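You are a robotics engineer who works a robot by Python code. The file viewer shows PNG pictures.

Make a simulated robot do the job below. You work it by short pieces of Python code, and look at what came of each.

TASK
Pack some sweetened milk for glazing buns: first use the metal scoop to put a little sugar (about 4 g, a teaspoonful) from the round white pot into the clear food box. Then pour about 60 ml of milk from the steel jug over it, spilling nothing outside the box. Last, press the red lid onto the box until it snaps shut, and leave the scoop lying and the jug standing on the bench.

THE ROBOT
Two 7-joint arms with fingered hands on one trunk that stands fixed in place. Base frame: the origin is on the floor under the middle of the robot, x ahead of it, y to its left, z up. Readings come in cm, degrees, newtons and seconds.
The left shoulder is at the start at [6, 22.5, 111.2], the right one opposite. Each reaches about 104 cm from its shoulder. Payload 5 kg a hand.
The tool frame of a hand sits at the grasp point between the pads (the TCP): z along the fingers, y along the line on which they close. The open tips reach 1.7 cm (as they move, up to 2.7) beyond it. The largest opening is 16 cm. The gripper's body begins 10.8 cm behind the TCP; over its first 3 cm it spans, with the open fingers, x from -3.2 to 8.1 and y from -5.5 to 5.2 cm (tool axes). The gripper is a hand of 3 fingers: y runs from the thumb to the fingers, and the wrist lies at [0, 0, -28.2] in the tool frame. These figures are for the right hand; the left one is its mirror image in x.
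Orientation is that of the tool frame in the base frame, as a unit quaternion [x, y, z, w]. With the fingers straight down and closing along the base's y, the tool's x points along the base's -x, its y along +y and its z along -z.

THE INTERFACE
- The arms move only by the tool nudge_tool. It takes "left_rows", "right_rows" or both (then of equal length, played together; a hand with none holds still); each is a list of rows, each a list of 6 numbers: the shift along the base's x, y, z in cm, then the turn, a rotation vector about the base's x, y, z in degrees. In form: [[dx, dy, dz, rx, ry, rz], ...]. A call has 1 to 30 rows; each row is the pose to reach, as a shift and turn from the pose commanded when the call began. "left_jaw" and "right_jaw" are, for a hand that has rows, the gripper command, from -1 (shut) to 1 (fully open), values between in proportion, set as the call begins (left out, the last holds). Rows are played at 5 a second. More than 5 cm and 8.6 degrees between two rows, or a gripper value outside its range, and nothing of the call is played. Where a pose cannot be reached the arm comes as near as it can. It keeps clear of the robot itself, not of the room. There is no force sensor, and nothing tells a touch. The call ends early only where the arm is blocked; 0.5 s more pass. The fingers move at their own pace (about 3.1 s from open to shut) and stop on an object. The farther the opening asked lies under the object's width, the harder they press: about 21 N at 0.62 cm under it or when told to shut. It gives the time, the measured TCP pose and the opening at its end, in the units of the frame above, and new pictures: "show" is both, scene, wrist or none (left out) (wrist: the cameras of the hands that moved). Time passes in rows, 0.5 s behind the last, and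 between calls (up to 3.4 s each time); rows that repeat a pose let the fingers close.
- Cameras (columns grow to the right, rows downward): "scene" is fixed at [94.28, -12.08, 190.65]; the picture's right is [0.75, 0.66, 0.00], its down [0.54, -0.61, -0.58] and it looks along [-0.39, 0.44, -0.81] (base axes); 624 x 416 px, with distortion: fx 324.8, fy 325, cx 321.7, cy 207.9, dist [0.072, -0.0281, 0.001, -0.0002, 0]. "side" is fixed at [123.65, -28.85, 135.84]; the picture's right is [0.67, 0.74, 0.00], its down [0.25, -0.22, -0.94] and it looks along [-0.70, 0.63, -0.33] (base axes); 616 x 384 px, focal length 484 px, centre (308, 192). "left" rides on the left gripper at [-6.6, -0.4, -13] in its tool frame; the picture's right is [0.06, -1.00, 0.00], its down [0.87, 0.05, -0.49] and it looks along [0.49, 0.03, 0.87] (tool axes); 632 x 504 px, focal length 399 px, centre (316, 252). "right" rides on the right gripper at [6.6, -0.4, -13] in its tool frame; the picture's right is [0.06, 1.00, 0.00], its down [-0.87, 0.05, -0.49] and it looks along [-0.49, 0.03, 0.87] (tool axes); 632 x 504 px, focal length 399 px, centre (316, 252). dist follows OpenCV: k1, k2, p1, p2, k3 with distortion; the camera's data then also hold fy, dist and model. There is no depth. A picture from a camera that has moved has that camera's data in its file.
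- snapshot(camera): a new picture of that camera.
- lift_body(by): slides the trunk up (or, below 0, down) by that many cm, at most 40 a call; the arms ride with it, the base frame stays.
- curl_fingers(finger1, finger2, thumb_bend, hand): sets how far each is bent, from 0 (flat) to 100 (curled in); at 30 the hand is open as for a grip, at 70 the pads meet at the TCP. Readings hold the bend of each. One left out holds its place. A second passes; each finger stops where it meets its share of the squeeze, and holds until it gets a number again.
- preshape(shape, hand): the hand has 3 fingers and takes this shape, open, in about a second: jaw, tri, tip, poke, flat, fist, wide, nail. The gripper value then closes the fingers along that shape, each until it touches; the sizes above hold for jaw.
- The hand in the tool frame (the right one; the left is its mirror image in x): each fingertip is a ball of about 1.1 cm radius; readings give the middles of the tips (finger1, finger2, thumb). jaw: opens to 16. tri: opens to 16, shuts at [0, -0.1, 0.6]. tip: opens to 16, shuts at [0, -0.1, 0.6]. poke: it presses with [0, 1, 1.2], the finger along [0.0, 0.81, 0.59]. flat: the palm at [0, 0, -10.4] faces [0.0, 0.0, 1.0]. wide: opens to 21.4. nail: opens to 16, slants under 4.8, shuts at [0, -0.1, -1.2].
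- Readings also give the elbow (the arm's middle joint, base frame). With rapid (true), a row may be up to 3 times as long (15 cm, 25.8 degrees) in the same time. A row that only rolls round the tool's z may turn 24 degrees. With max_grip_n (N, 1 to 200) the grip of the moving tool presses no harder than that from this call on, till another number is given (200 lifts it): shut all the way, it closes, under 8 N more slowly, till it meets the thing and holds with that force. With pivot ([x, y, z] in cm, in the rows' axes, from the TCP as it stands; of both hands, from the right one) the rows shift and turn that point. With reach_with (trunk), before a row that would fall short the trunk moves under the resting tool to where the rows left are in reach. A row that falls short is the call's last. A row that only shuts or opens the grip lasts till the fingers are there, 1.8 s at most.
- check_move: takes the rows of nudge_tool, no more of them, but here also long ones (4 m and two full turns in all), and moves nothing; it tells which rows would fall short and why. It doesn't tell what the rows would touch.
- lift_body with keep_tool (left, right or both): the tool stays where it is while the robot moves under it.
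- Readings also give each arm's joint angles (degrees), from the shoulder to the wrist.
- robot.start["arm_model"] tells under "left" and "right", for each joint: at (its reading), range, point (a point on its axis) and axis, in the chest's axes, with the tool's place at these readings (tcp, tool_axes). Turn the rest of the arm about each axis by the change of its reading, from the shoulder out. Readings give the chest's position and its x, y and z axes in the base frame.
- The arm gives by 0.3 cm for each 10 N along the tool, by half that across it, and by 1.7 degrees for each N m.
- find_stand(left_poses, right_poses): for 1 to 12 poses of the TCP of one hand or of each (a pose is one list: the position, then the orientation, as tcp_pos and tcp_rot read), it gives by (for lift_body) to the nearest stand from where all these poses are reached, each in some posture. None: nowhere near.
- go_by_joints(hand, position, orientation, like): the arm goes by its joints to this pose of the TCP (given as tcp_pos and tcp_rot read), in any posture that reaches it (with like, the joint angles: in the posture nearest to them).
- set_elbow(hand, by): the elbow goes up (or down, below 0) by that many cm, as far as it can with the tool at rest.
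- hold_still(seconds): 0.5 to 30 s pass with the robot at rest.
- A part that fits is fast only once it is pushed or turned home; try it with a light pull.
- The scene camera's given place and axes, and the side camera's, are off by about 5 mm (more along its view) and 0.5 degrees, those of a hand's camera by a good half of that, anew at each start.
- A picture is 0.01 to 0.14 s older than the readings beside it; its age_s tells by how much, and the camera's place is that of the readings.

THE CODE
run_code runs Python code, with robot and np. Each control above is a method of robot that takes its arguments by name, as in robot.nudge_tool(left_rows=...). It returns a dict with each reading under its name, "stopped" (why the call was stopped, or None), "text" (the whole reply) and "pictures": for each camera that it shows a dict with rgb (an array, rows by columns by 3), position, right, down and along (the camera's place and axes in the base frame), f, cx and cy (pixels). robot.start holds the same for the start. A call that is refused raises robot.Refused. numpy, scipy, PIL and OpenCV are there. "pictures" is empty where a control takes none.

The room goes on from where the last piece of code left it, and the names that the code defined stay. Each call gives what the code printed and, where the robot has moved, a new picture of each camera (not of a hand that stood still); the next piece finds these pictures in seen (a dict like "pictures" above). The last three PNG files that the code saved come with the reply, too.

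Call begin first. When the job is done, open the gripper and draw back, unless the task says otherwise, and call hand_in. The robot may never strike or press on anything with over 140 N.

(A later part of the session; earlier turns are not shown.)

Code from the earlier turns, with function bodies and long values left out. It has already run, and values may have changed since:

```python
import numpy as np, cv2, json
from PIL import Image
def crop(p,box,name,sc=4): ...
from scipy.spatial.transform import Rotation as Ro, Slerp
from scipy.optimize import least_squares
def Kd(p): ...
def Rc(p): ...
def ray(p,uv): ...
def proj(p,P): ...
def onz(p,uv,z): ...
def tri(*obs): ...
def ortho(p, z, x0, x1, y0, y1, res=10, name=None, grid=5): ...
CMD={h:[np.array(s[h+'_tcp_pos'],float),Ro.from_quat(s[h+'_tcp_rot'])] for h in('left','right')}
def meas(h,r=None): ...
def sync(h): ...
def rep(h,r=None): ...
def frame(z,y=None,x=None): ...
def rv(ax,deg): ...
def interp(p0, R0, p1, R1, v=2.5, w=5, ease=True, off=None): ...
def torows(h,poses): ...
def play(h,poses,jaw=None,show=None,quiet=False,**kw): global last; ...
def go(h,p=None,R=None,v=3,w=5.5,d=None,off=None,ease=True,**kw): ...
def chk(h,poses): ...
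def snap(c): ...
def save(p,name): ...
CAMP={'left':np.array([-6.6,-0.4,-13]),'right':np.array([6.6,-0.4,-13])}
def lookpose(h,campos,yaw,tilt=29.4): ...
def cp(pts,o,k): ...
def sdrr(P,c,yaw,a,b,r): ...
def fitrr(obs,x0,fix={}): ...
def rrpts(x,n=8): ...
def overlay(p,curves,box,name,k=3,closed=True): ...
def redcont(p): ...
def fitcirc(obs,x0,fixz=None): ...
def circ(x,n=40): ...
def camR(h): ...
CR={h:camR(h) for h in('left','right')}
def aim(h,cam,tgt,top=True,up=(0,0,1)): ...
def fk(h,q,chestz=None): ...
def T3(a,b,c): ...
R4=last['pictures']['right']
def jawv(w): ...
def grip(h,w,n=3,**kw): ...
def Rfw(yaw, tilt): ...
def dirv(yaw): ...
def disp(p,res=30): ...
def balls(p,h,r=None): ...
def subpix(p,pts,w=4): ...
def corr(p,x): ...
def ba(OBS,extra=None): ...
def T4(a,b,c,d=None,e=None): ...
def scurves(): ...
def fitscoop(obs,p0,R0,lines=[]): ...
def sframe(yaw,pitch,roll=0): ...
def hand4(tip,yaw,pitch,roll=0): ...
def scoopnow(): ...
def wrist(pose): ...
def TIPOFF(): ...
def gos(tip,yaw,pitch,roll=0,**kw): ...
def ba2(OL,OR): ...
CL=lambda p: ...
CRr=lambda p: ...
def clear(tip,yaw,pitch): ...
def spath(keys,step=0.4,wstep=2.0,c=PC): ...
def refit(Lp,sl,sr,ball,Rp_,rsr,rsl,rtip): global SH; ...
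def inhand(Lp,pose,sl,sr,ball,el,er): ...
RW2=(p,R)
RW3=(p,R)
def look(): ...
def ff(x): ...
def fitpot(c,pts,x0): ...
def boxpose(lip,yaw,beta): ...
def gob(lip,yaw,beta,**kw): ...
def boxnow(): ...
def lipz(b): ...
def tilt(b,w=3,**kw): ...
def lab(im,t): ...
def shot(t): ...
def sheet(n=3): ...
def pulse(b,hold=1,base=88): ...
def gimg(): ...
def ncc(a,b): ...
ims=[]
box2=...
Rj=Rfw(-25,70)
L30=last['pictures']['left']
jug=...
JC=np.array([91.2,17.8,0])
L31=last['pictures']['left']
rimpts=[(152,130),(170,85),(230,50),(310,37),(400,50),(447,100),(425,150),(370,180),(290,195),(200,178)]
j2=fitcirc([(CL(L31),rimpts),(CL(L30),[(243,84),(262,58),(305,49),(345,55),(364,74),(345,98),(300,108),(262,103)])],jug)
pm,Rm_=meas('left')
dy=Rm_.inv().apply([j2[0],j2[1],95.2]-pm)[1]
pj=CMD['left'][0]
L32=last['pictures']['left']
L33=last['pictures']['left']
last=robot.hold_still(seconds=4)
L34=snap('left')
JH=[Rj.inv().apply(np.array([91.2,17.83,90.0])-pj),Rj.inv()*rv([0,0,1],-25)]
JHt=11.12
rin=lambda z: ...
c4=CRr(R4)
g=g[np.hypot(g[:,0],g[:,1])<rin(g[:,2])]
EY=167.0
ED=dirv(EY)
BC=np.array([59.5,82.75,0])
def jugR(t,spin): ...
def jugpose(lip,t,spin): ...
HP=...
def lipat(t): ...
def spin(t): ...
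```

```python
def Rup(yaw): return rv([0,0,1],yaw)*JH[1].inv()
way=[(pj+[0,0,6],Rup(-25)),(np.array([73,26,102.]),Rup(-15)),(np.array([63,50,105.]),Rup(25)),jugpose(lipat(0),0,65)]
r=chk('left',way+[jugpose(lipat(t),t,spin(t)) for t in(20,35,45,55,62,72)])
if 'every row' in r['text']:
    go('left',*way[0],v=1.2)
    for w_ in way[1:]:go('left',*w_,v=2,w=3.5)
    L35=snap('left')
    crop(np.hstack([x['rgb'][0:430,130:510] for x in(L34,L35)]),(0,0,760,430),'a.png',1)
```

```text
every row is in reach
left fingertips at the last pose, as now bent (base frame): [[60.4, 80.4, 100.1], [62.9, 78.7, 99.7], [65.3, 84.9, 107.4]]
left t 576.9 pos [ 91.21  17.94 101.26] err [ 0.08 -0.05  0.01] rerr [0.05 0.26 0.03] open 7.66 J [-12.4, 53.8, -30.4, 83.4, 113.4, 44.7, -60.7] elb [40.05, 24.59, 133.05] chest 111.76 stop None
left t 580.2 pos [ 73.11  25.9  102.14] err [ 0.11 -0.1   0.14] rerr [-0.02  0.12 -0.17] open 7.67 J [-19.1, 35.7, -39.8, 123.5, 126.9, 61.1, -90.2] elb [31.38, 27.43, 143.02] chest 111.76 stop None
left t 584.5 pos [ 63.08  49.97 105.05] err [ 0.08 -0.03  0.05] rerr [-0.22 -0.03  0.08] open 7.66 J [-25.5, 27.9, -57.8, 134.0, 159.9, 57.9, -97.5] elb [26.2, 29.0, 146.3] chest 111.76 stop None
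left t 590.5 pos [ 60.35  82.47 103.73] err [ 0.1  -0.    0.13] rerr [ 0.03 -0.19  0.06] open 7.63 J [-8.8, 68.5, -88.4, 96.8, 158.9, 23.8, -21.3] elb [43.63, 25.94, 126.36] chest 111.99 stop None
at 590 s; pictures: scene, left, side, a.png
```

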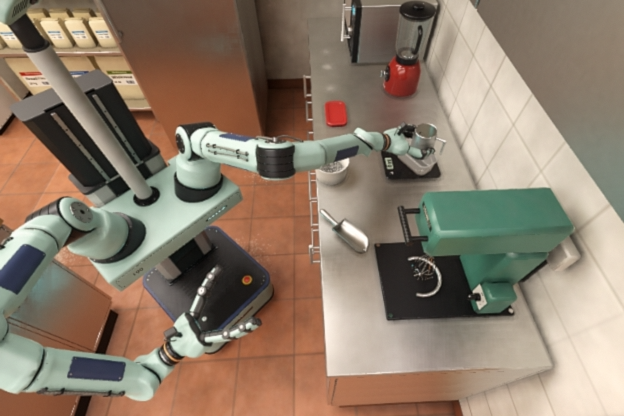

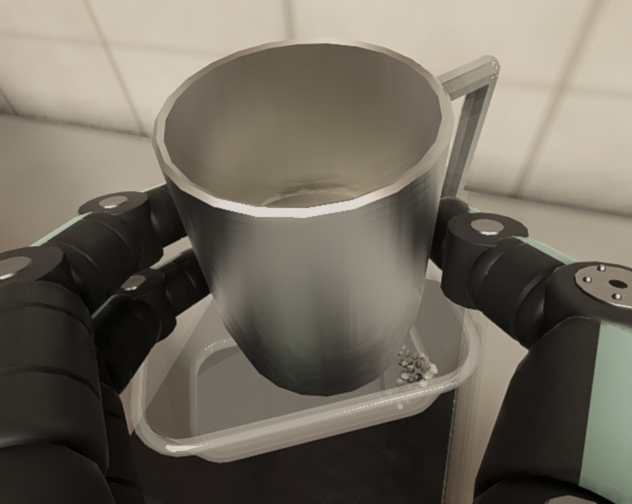

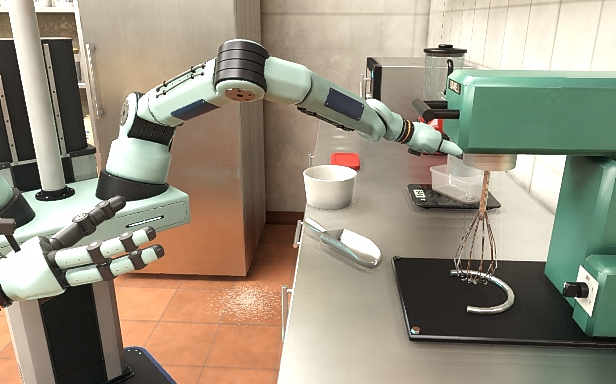

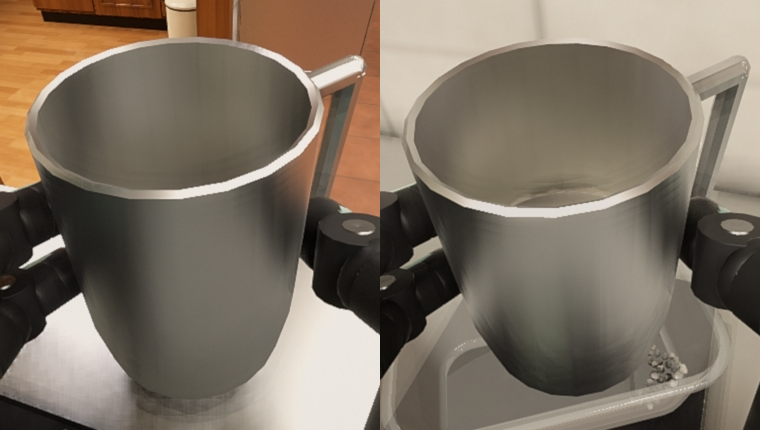

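```python
last=robot.hold_still(seconds=2);L36=snap('left');print(last['left_fingertips'],last['left_opening'])
crop(np.hstack([x['rgb'][20:420,130:510] for x in(L35,L36)]),(0,0,760,400),'a.png',2)
crop(L36,(130,20,510,420),'b.png',3)
```

```text
[[-1.48, 4.52, 0.53], [1.48, 4.93, 0.61], [0.0, -5.14, 0.47]] 7.63
at 592 s; pictures: scene, side, a.png, b.png
```

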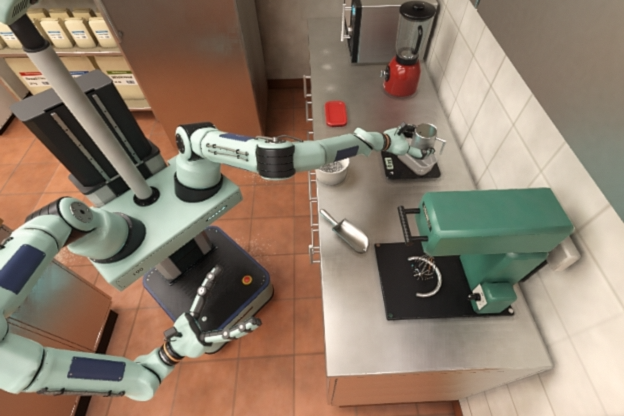

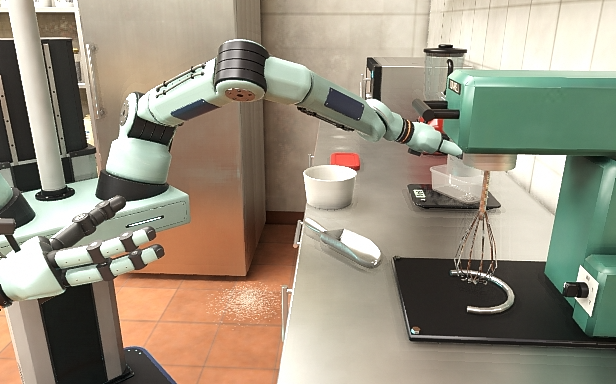

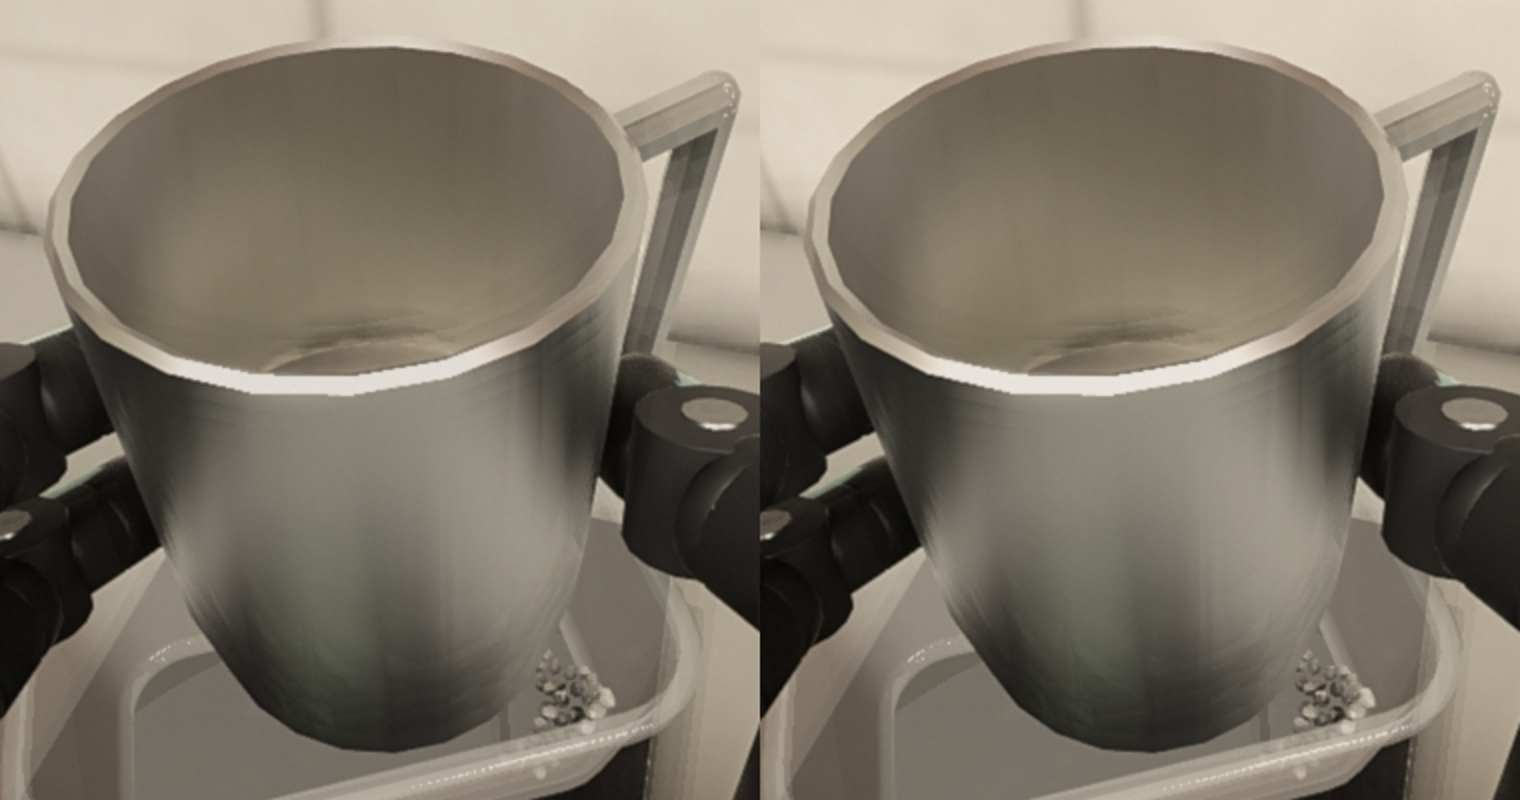

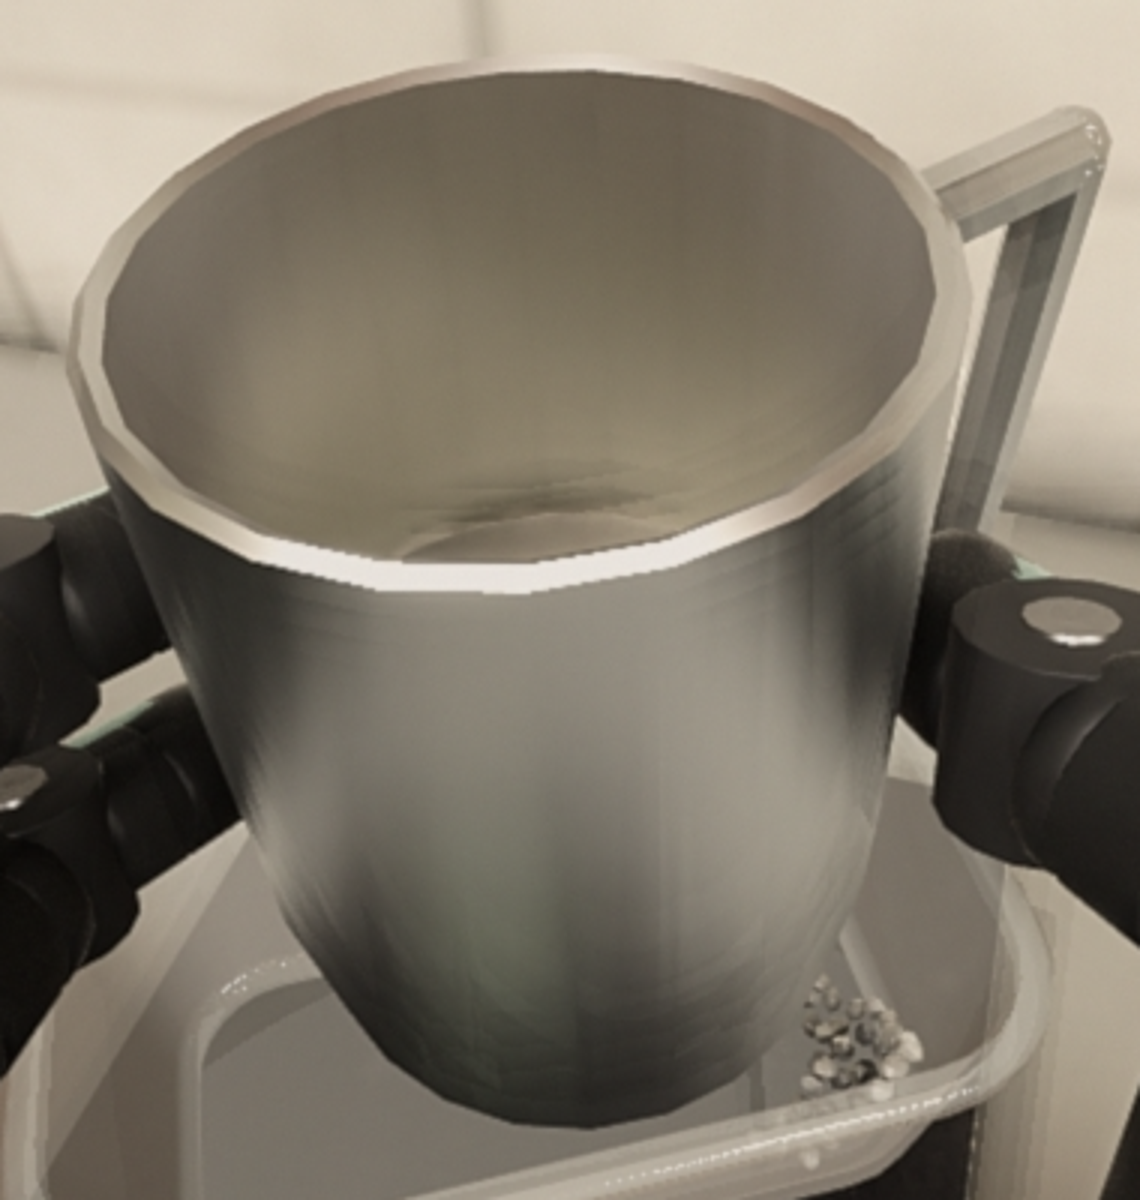

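```python
def toolpose(Lp):
    Rt=Ro.from_matrix(Rc(Lp).T)*CR['left'].inv();return Lp['position']-Rt.apply(CAMP['left']),Rt
def fitjug(Lp,rim,base,rad=3.93):
    c=CL(Lp);pt,Rt=toolpose(Lp);b0=pt+Rt.apply(JH[0]);R0=Rt*JH[1]
    a=np.linspace(0,2*np.pi,720);C=np.stack([np.cos(a),np.sin(a),0*a],1)
    from scipy.spatial import cKDTree
    def pose(x):
        R=R0*Ro.from_rotvec([x[3]*0.1,x[4]*0.1,0]);return b0+R0.apply([0,0,5.2])+x[:3]-R.apply([0,0,5.2]),R
    def f(x):
        b,R=pose(x);r=[]
        for pts,rr,z,w in((rim,rad,JHt-0.05,1),(base,3.95,0.05,0.5)):
            n=R.apply([0,0,1]);o=b+z*n
            for uv in pts:
                O,V=ray(c,uv);P=O+V*((o-O)@n)/(V@n);r.append(w*(np.linalg.norm(P-o)-rr)/0.04)
        return np.concatenate([r,x[:3]/0.4])
    r=least_squares(f,np.zeros(5));b,R=pose(r.x);print('shift',R0.inv().apply(r.x[:3]),'rot',np.degrees(r.x[3:]*0.1),'res',r.fun)
    return [Rt.inv().apply(b-pt),Rt.inv()*R]
ref=fitjug(L31,rimpts,[(310,396),(270,388),(350,386)])
JH2=fitjug(L36,cp([(68,362),(130,215),(300,105),(560,57),(780,90),(920,180),(972,300),(945,400),(820,505),(680,565),(520,594),(375,590),(245,560),(110,465)],(130,20),3),cp([(570,1128),(440,1100),(710,1100)],(130,20),3))
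JH0=JH;JH=JH2
def goj(t,lip=None,sp=None,**kw):
    p,R=jugpose(lipat(t) if lip is None else lip,t,spin(t) if sp is None else sp);return go('left',p,R,off=JH[0]+JH[1].apply([0,0,8]),**kw)
for t in(20,35,45):goj(t,v=1.5,w=3)
L37=snap('left');save(L37,'a.png')
```

```text
shift [-0.06  0.24 -0.09] rot [ 0.34 -0.01] res [-0.55 -0.58  0.39 -0.75  1.59 -1.28 -0.35 -0.03  1.08 -0.61  0.45  2.23 -1.47  0.13  0.6  -0.23]
shift [-0.22  0.13 -0.18] rot [-0.33 -2.67] res [-0.99 -0.68  0.68  0.55  0.29 -1.35 -0.67  0.54 -0.52 -0.18  0.18  0.27  0.56 -0.71 -0.01  0.89  1.44 -0.52 -0.36 -0.46]
left t 595.8 pos [ 62.04  82.2  105.02] err [-0.06 -0.06  0.22] rerr [ 0.17 -0.14 -0.14] open 7.62 J [-8.9, 63.6, -82.0, 84.9, 148.6, -5.2, 24.0] elb [42.38, 26.79, 128.58] chest 111.88 stop None
left t 598.8 pos [ 62.97  82.11 105.24] err [0.08 0.04 0.21] rerr [ 0.08 -0.26  0.  ] open 7.59 J [2.6, 47.8, -51.6, 70.9, 141.3, -37.8, 48.2] elb [37.24, 35.44, 133.89] chest 111.72 stop None
left t 600.9 pos [ 63.15  81.95 104.97] err [-0.04 -0.04  0.04] rerr [ 0.2  -0.04 -0.12] open 7.59 J [15.0, 43.5, -30.1, 60.5, 146.8, -54.1, 53.3] elb [34.55, 40.95, 133.73] chest 111.76 stop None
at 601 s; pictures: scene, left, side, a.png
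```

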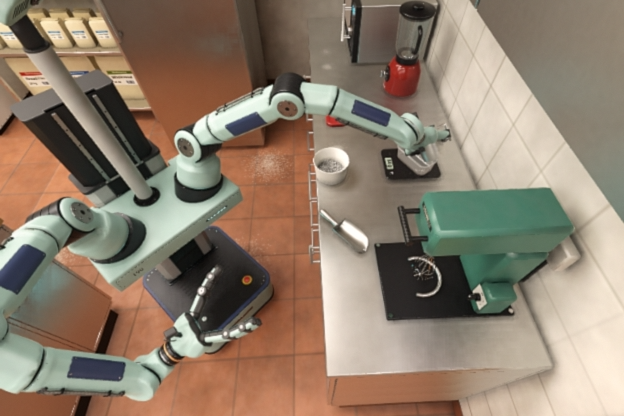

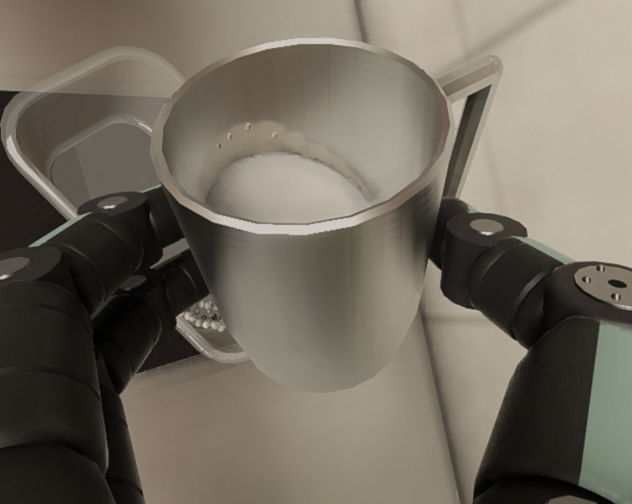

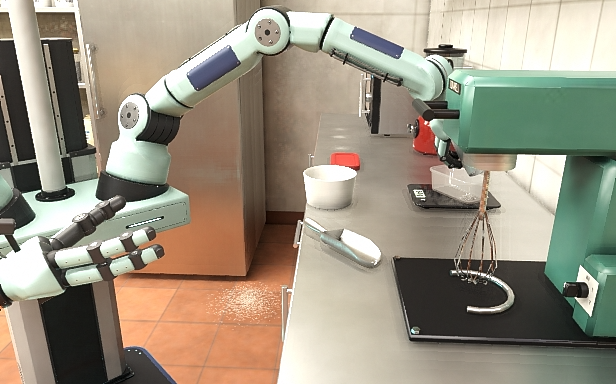

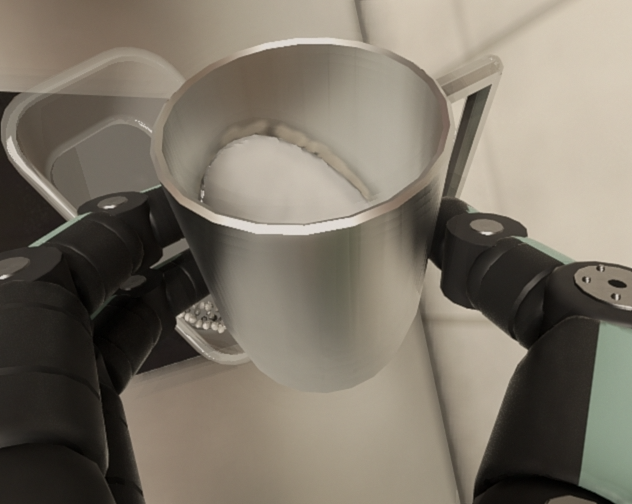

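```python
go('right',RW3[0]+[0,-6,0],RW3[1],v=4.5,w=7,ease=False)
go('right',*RW2,v=4.5,w=7)
L38=snap('left');crop(L38,(130,20,510,420),'b.png',3)
q=CRr(snap('right'))
def jugnow():
    p,R=CMD['left'];return p+R.apply(JH[0]),R*JH[1]
b,R=jugnow();overlay(q,[b+R.apply(circ([0,0,JHt,3.93])),b+R.apply(circ([0,0,0,4])),rrpts(box2)],(220,90,460,350),'a.png',4)
```

```text
right t 604.5 pos [ 50.67  29.04 106.11] err [ 0.11 -0.06 -0.18] rerr [0.   0.09 0.29] open 16.01 J [-5.9, 68.2, 21.9, 110.7, -44.1, -78.9, 103.8] elb [44.39, -21.3, 124.72] chest 111.94 stop None
right t 606.7 pos [ 50.31  55.94 106.82] err [0.06 0.03 0.11] rerr [0.01 0.18 0.05] open 16.01 J [-36.9, 79.9, 22.9, 78.3, -18.6, -53.2, 90.8] elb [37.29, 0.04, 124.39] chest 112.01 stop None
at 607 s; pictures: scene, right, side, b.png, a.png
```

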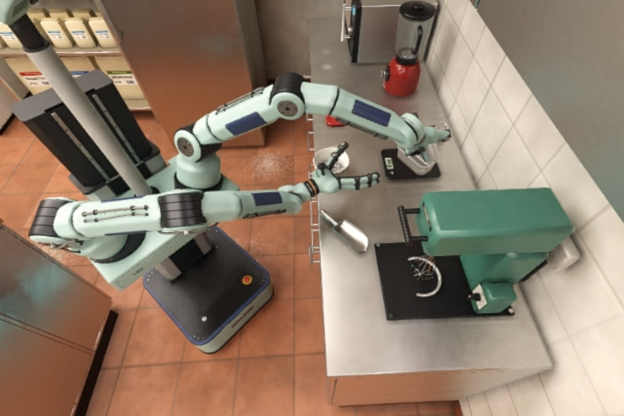

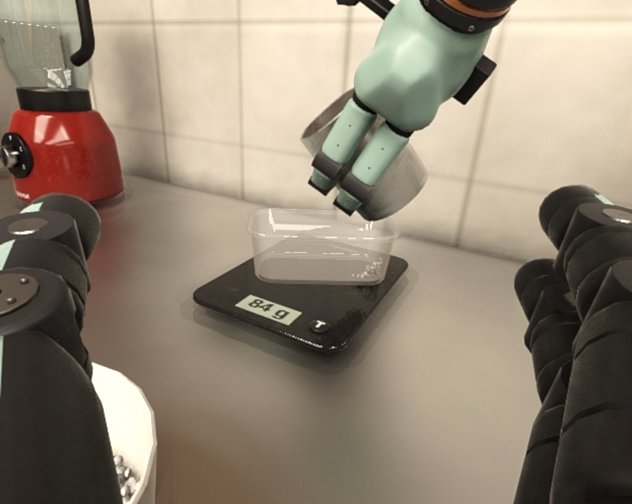

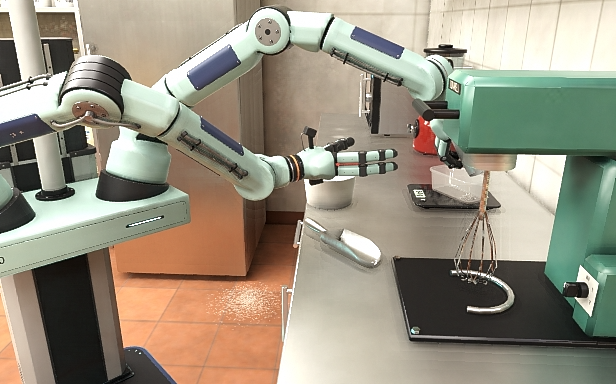

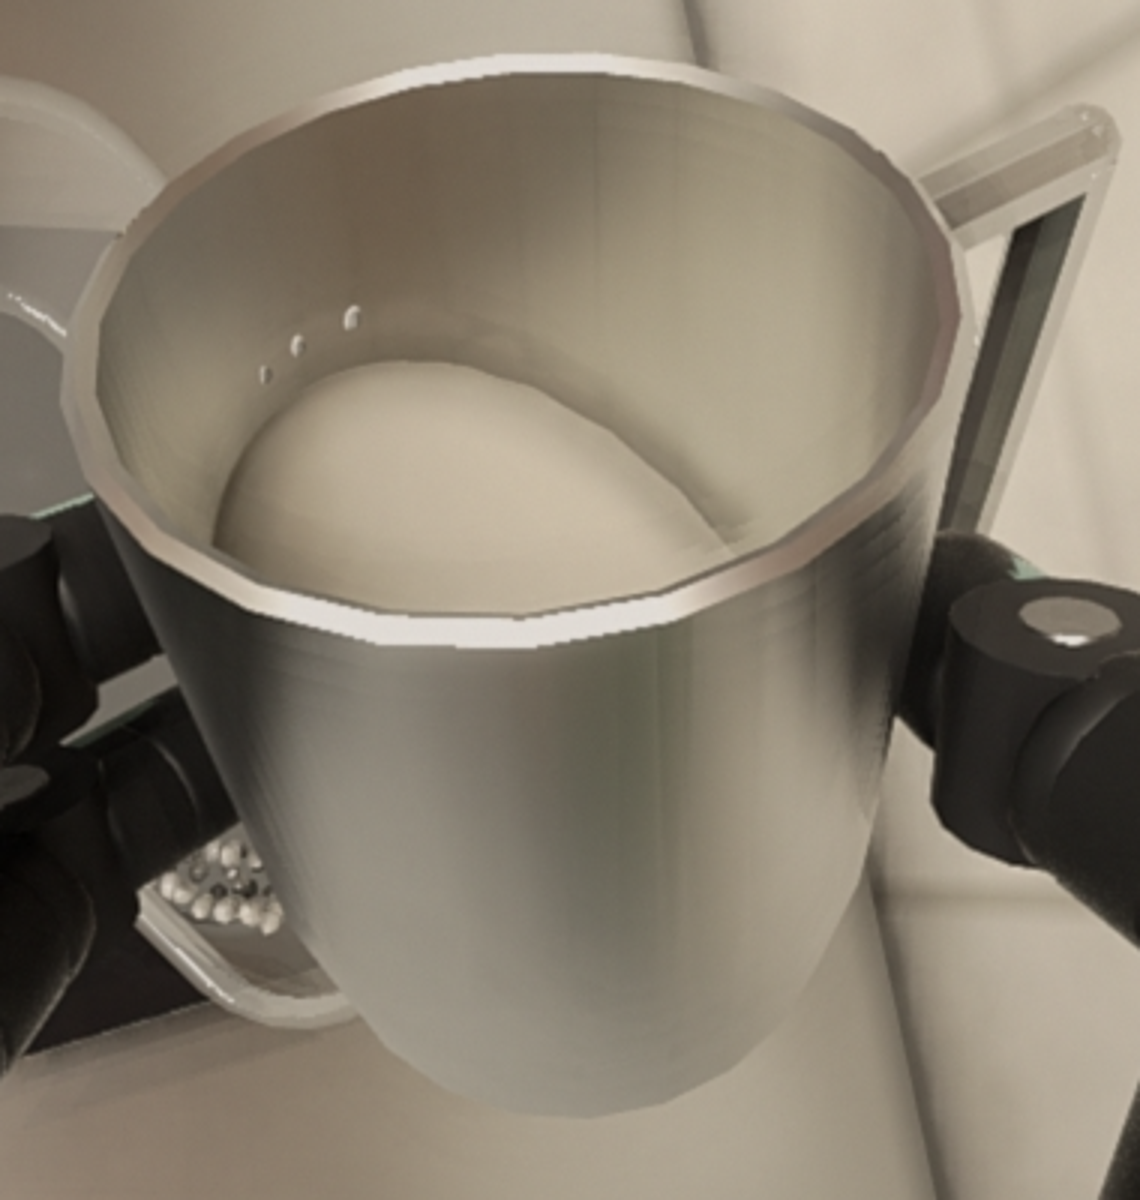

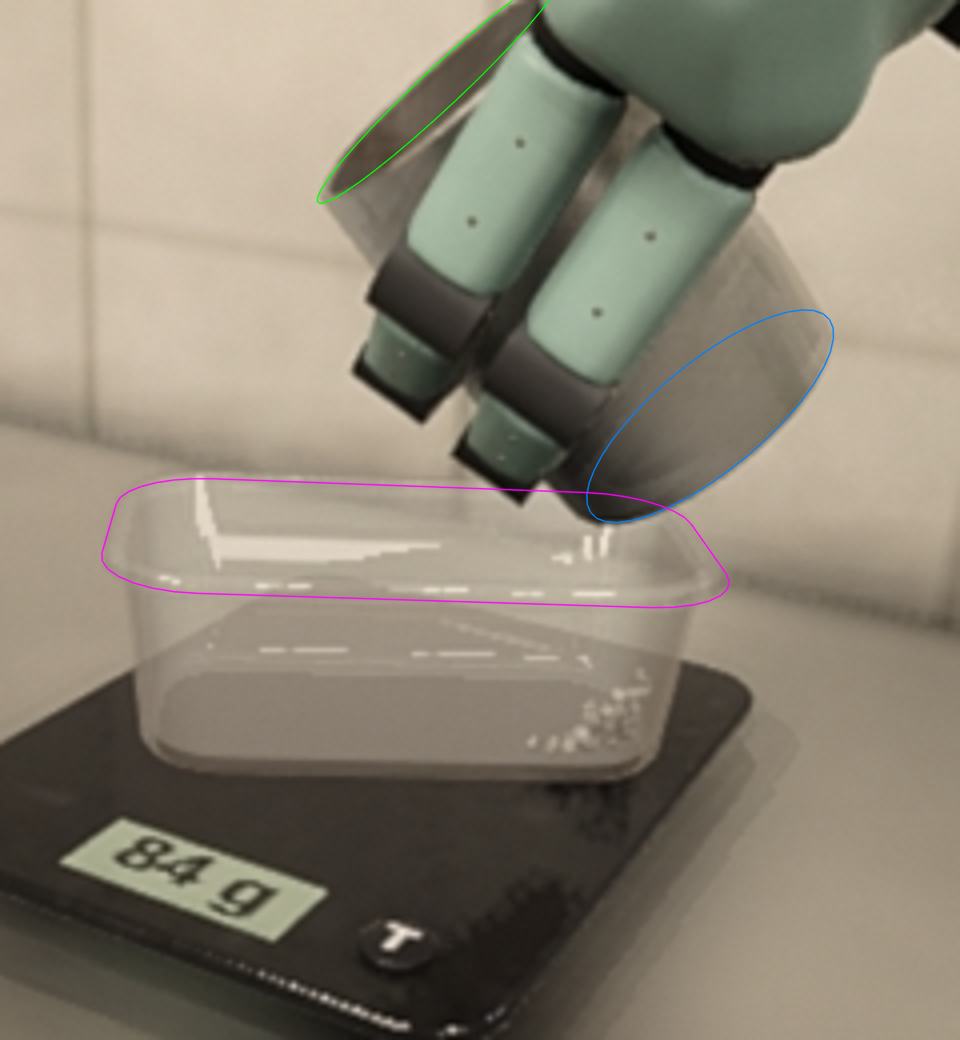

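```python
JH=fitjug(L38,cp([(60,390),(125,222),(300,105),(560,53),(780,92),(920,185),(975,320),(945,440),(815,557),(680,620),(520,648),(375,643),(240,607),(100,500)],(130,20),3),cp([(570,1117),(440,1090),(710,1078)],(130,20),3))
def lipat(t): return BC+3.6*ED+[0,0,97.35+0.9+JHt*np.cos(np.radians(t))]
def both(t):
    l=snap('left');q=CRr(snap('right'))
    a=cv2.resize(l['rgb'][20:260,0:360],(540,360),interpolation=cv2.INTER_CUBIC);b=cv2.resize(q['rgb'][130:340,225:425],(343,360),interpolation=cv2.INTER_CUBIC)
    ims.append(lab(np.hstack([a,b]),t));return l,q
def sheet2(n=1,k=1):
    L=list(ims)
    while len(L)%n:L.append(np.zeros_like(L[0]))
    im=np.vstack([np.hstack(L[i:i+n]) for i in range(0,len(L),n)]);Image.fromarray(im).resize((int(im.shape[1]*k),int(im.shape[0]*k)),Image.BICUBIC).save('a.png')
ims=[]
goj(47,v=0.5,w=1);goj(53,v=0.5,w=0.8);both(53);goj(57,v=0.5,w=0.5);both(57);sheet2(1,1.5)
```

```text
shift [-0.01  0.02 -0.02] rot [-0.03 -2.82] res [-0.89 -0.39 -0.16  1.04  0.18 -0.6  -0.93  0.21 -0.49  0.28  0.14  0.23  0.3  -0.51  0.27  1.37  0.28  0.01 -0.06 -0.04]
left t 608.3 pos [ 62.64  82.09 104.87] err [-0.   -0.06  0.07] rerr [-0.12  0.06  0.18] open 7.59 J [18.0, 39.9, -25.3, 64.0, 144.3, -50.2, 52.6] elb [32.41, 42.04, 135.48] chest 112.08 stop None
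left t 611.1 pos [ 62.72  82.17 104.91] err [0.01 0.04 0.29] rerr [ 0.11 -0.24 -0.03] open 7.59 J [18.2, 37.3, -25.8, 68.6, 141.9, -42.4, 54.8] elb [31.14, 42.14, 136.64] chest 112.08 stop None
left t 614.0 pos [ 62.76  82.07 104.71] err [ 0.04 -0.06  0.24] rerr [ 0.16 -0.   -0.02] open 7.59 J [18.5, 36.0, -26.1, 71.2, 140.5, -37.6, 56.3] elb [30.61, 42.23, 137.11] chest 112.08 stop None
at 614 s; pictures: scene, left, side, a.png
```

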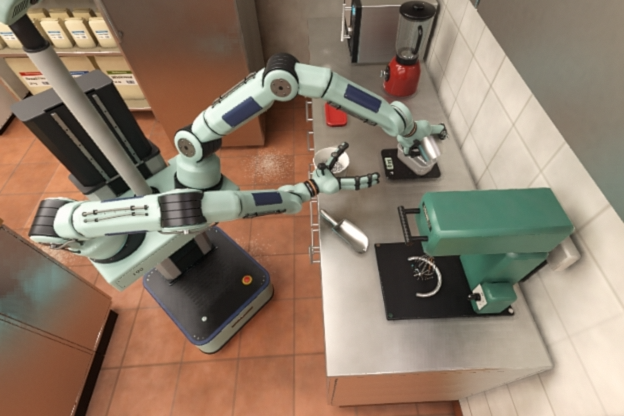

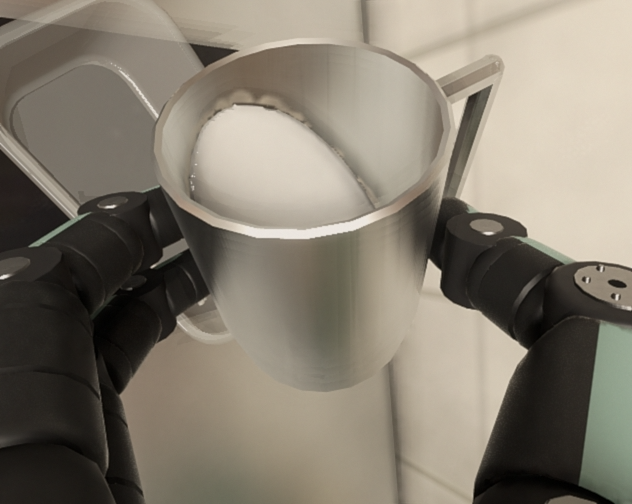

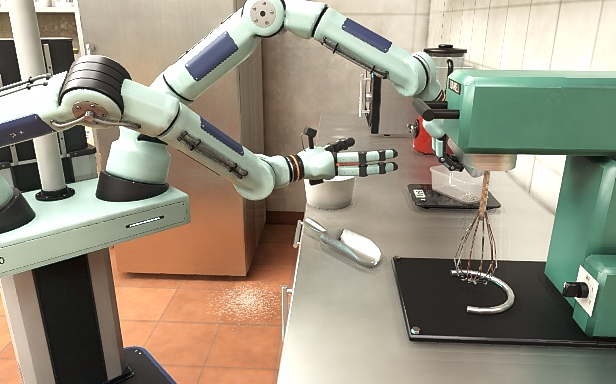

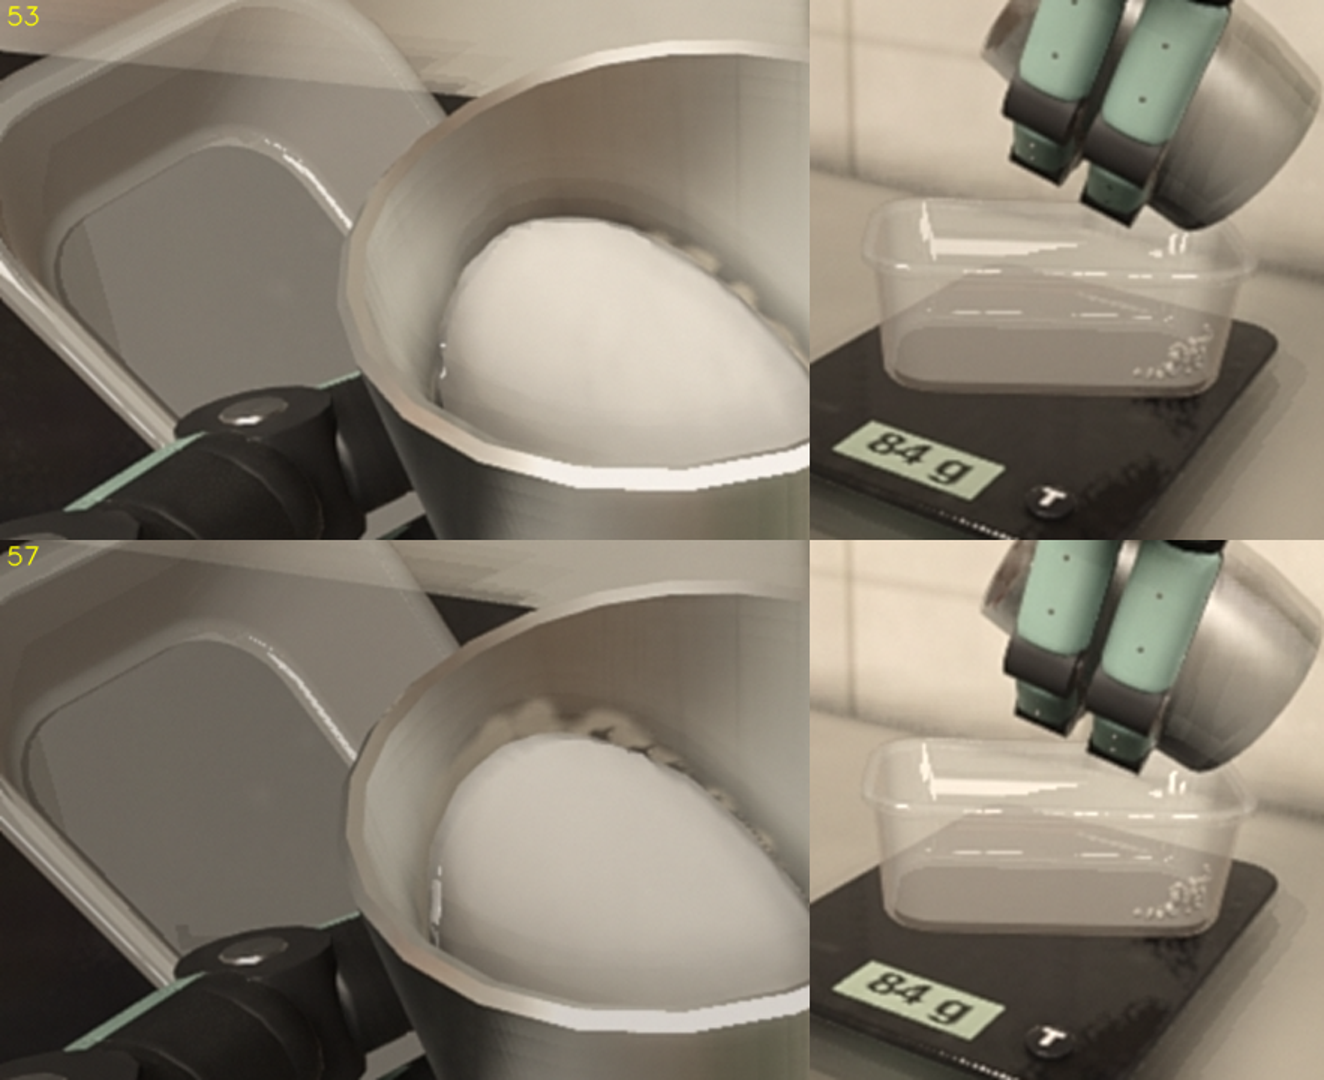

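```python
L39=snap('left');crop(L39,(130,20,510,420),'b.png',3)
```

```text
at 615 s; pictures: b.png
```

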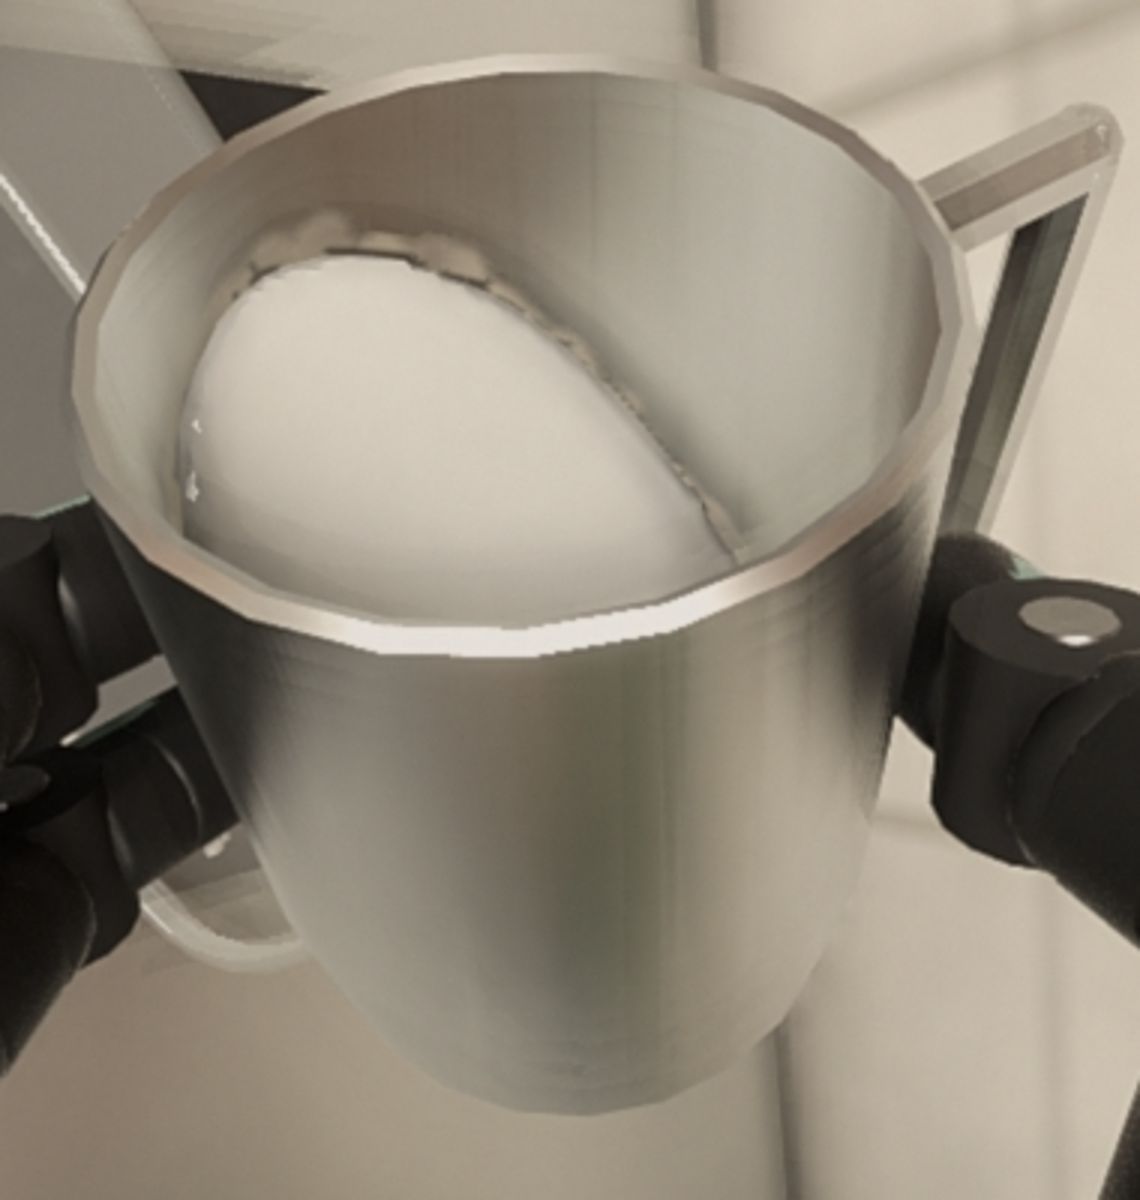

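```python
JH=fitjug(L39,cp([(72,390),(135,217),(300,107),(560,53),(780,92),(920,183),(977,330),(945,450),(815,568),(680,632),(520,658),(380,655),(245,618),(108,510)],(130,20),3),cp([(570,1113),(440,1088),(710,1076)],(130,20),3))
def level(Lp,pts):
    c=CL(Lp);pt,Rt=toolpose(Lp);b=pt+Rt.apply(JH[0]);R=Rt*JH[1];zs=[]
    for uv in pts:
        O,V=ray(c,uv);t=np.linspace(8,25,1700);P=R.inv().apply(O+t[:,None]*V-b)
        ins=(np.hypot(P[:,0],P[:,1])<rin(P[:,2]))&(P[:,2]<JHt);i=np.where(ins)[0][-1];zs.append((O+t[i]*V)[2])
    G=b+R.apply(g);ax=R.apply([0,0,1]);lip=(b+R.apply(circ([0,0,JHt,3.63],200)));lip=lip[lip[:,2].argmin()]
    print('edge z',np.array(zs),'lip',lip,'tilt',np.degrees(np.arccos(ax[2])),'dir',np.degrees(np.arctan2(ax[1],ax[0])),'vol',(G[:,2]<np.mean(zs)).sum()*0.08**3)
level(L39,cp([(185,450),(215,330),(330,258),(450,280),(600,390),(720,540)],(130,20),3))
ims=[]
goj(60,v=0.4,w=0.5);both(60);goj(62,v=0.4,w=0.3);both(62);sheet2(1,1.5)
```

```text
shift [ 0.03 -0.04 -0.03] rot [-0.02 -0.61] res [-2.38 -0.09  0.01  1.2   0.16 -0.41 -1.34 -0.24 -0.67  0.4   0.06  0.71  0.72 -0.56  0.37  2.04  0.47  0.1   0.09 -0.02]
edge z [103.99 104.08 104.07 104.07 104.05 104.17] lip [ 56.17  83.54 104.92] tilt 56.47458250634597 dir 167.49037410400837 vol 181.88185600000003
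left t 617.1 pos [ 62.77  82.07 104.46] err [ 0.11 -0.03  0.13] rerr [-0.   -0.03  0.03] open 7.59 J [18.9, 34.7, -26.1, 73.7, 139.2, -33.0, 57.0] elb [30.04, 42.47, 137.77] chest 112.08 stop None
left t 619.7 pos [ 62.7   82.11 104.33] err [0.06 0.   0.1 ] rerr [-0.01 -0.2   0.11] open 7.56 J [19.1, 34.1, -26.5, 75.1, 138.3, -30.1, 57.8] elb [29.4, 42.56, 137.98] chest 112.08 stop None
at 620 s; pictures: scene, left, side, a.png
```

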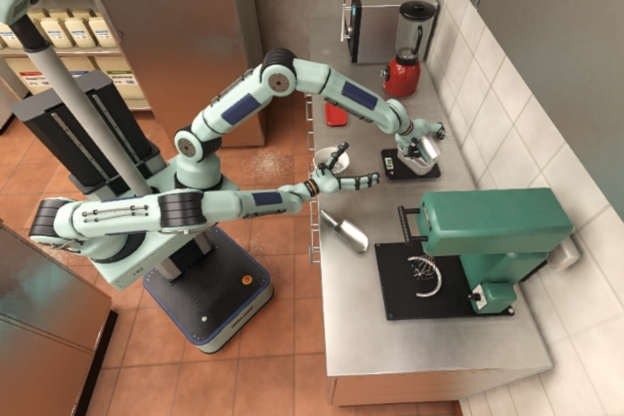

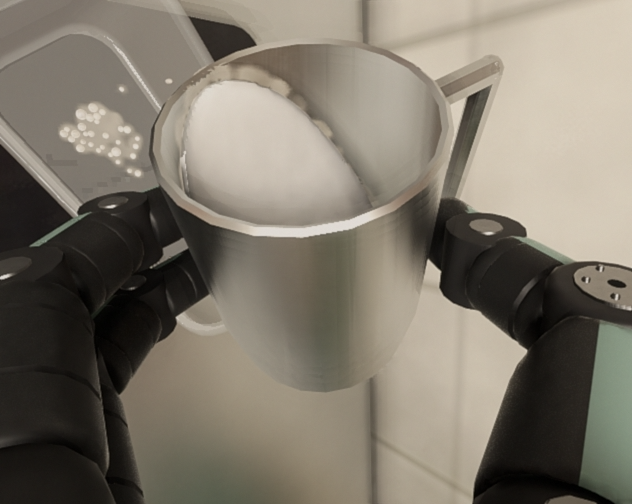

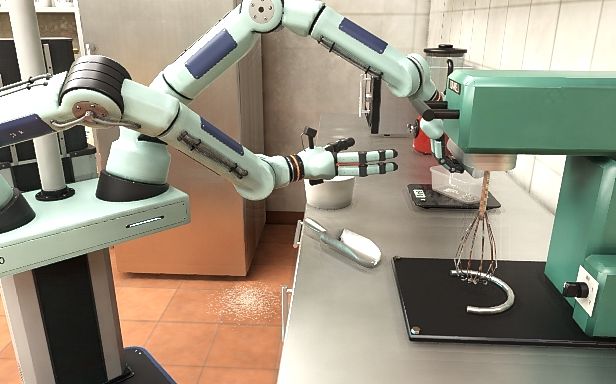

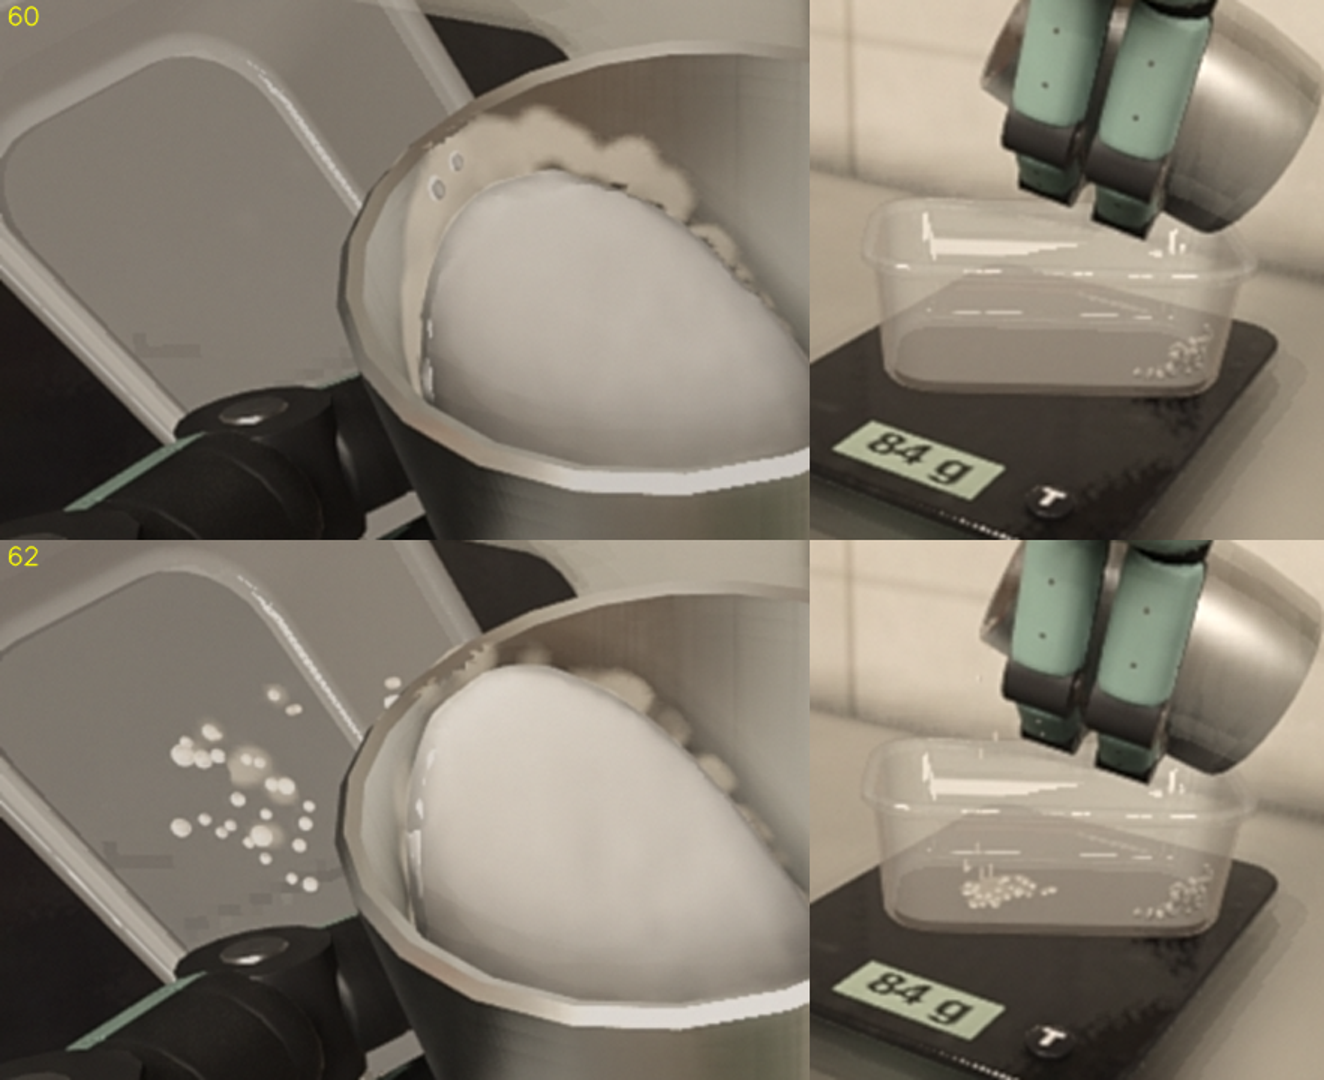

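```python
ims=[]
both(62)
sheet2(1,1)
```

```text
at 621 s; pictures: a.png
```

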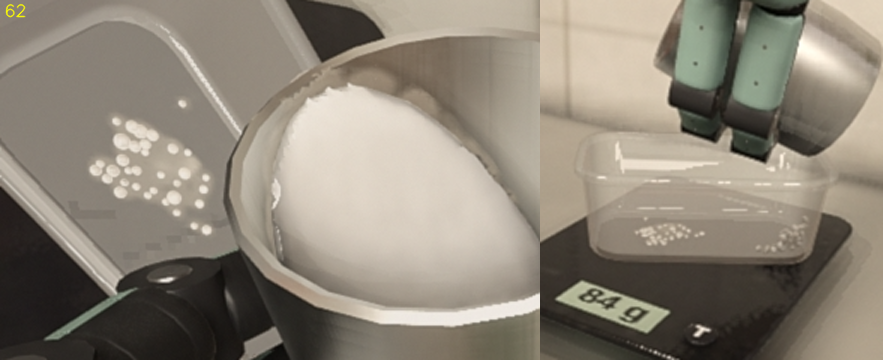

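```python
ims=[]
for t in (63,64):
    goj(t,v=0.4,w=0.25)
    both(t)
    robot.hold_still(seconds=1.5)
    both(t)
sheet2(2,0.85)
```

```text
left t 622.8 pos [ 62.7   82.13 104.28] err [0.07 0.02 0.1 ] rerr [ 0.1   0.1  -0.06] open 7.56 J [19.1, 34.0, -26.7, 75.5, 138.0, -29.2, 58.2] elb [29.46, 42.45, 138.22] chest 112.08 stop None
left t 626.1 pos [ 62.65  82.12 104.28] err [0.04 0.01 0.16] rerr [-0.01  0.06  0.12] open 7.56 J [19.1, 33.6, -26.9, 76.3, 137.5, -27.7, 58.6] elb [29.22, 42.42, 138.21] chest 112.08 stop None
at 628 s; pictures: scene, side, a.png
```

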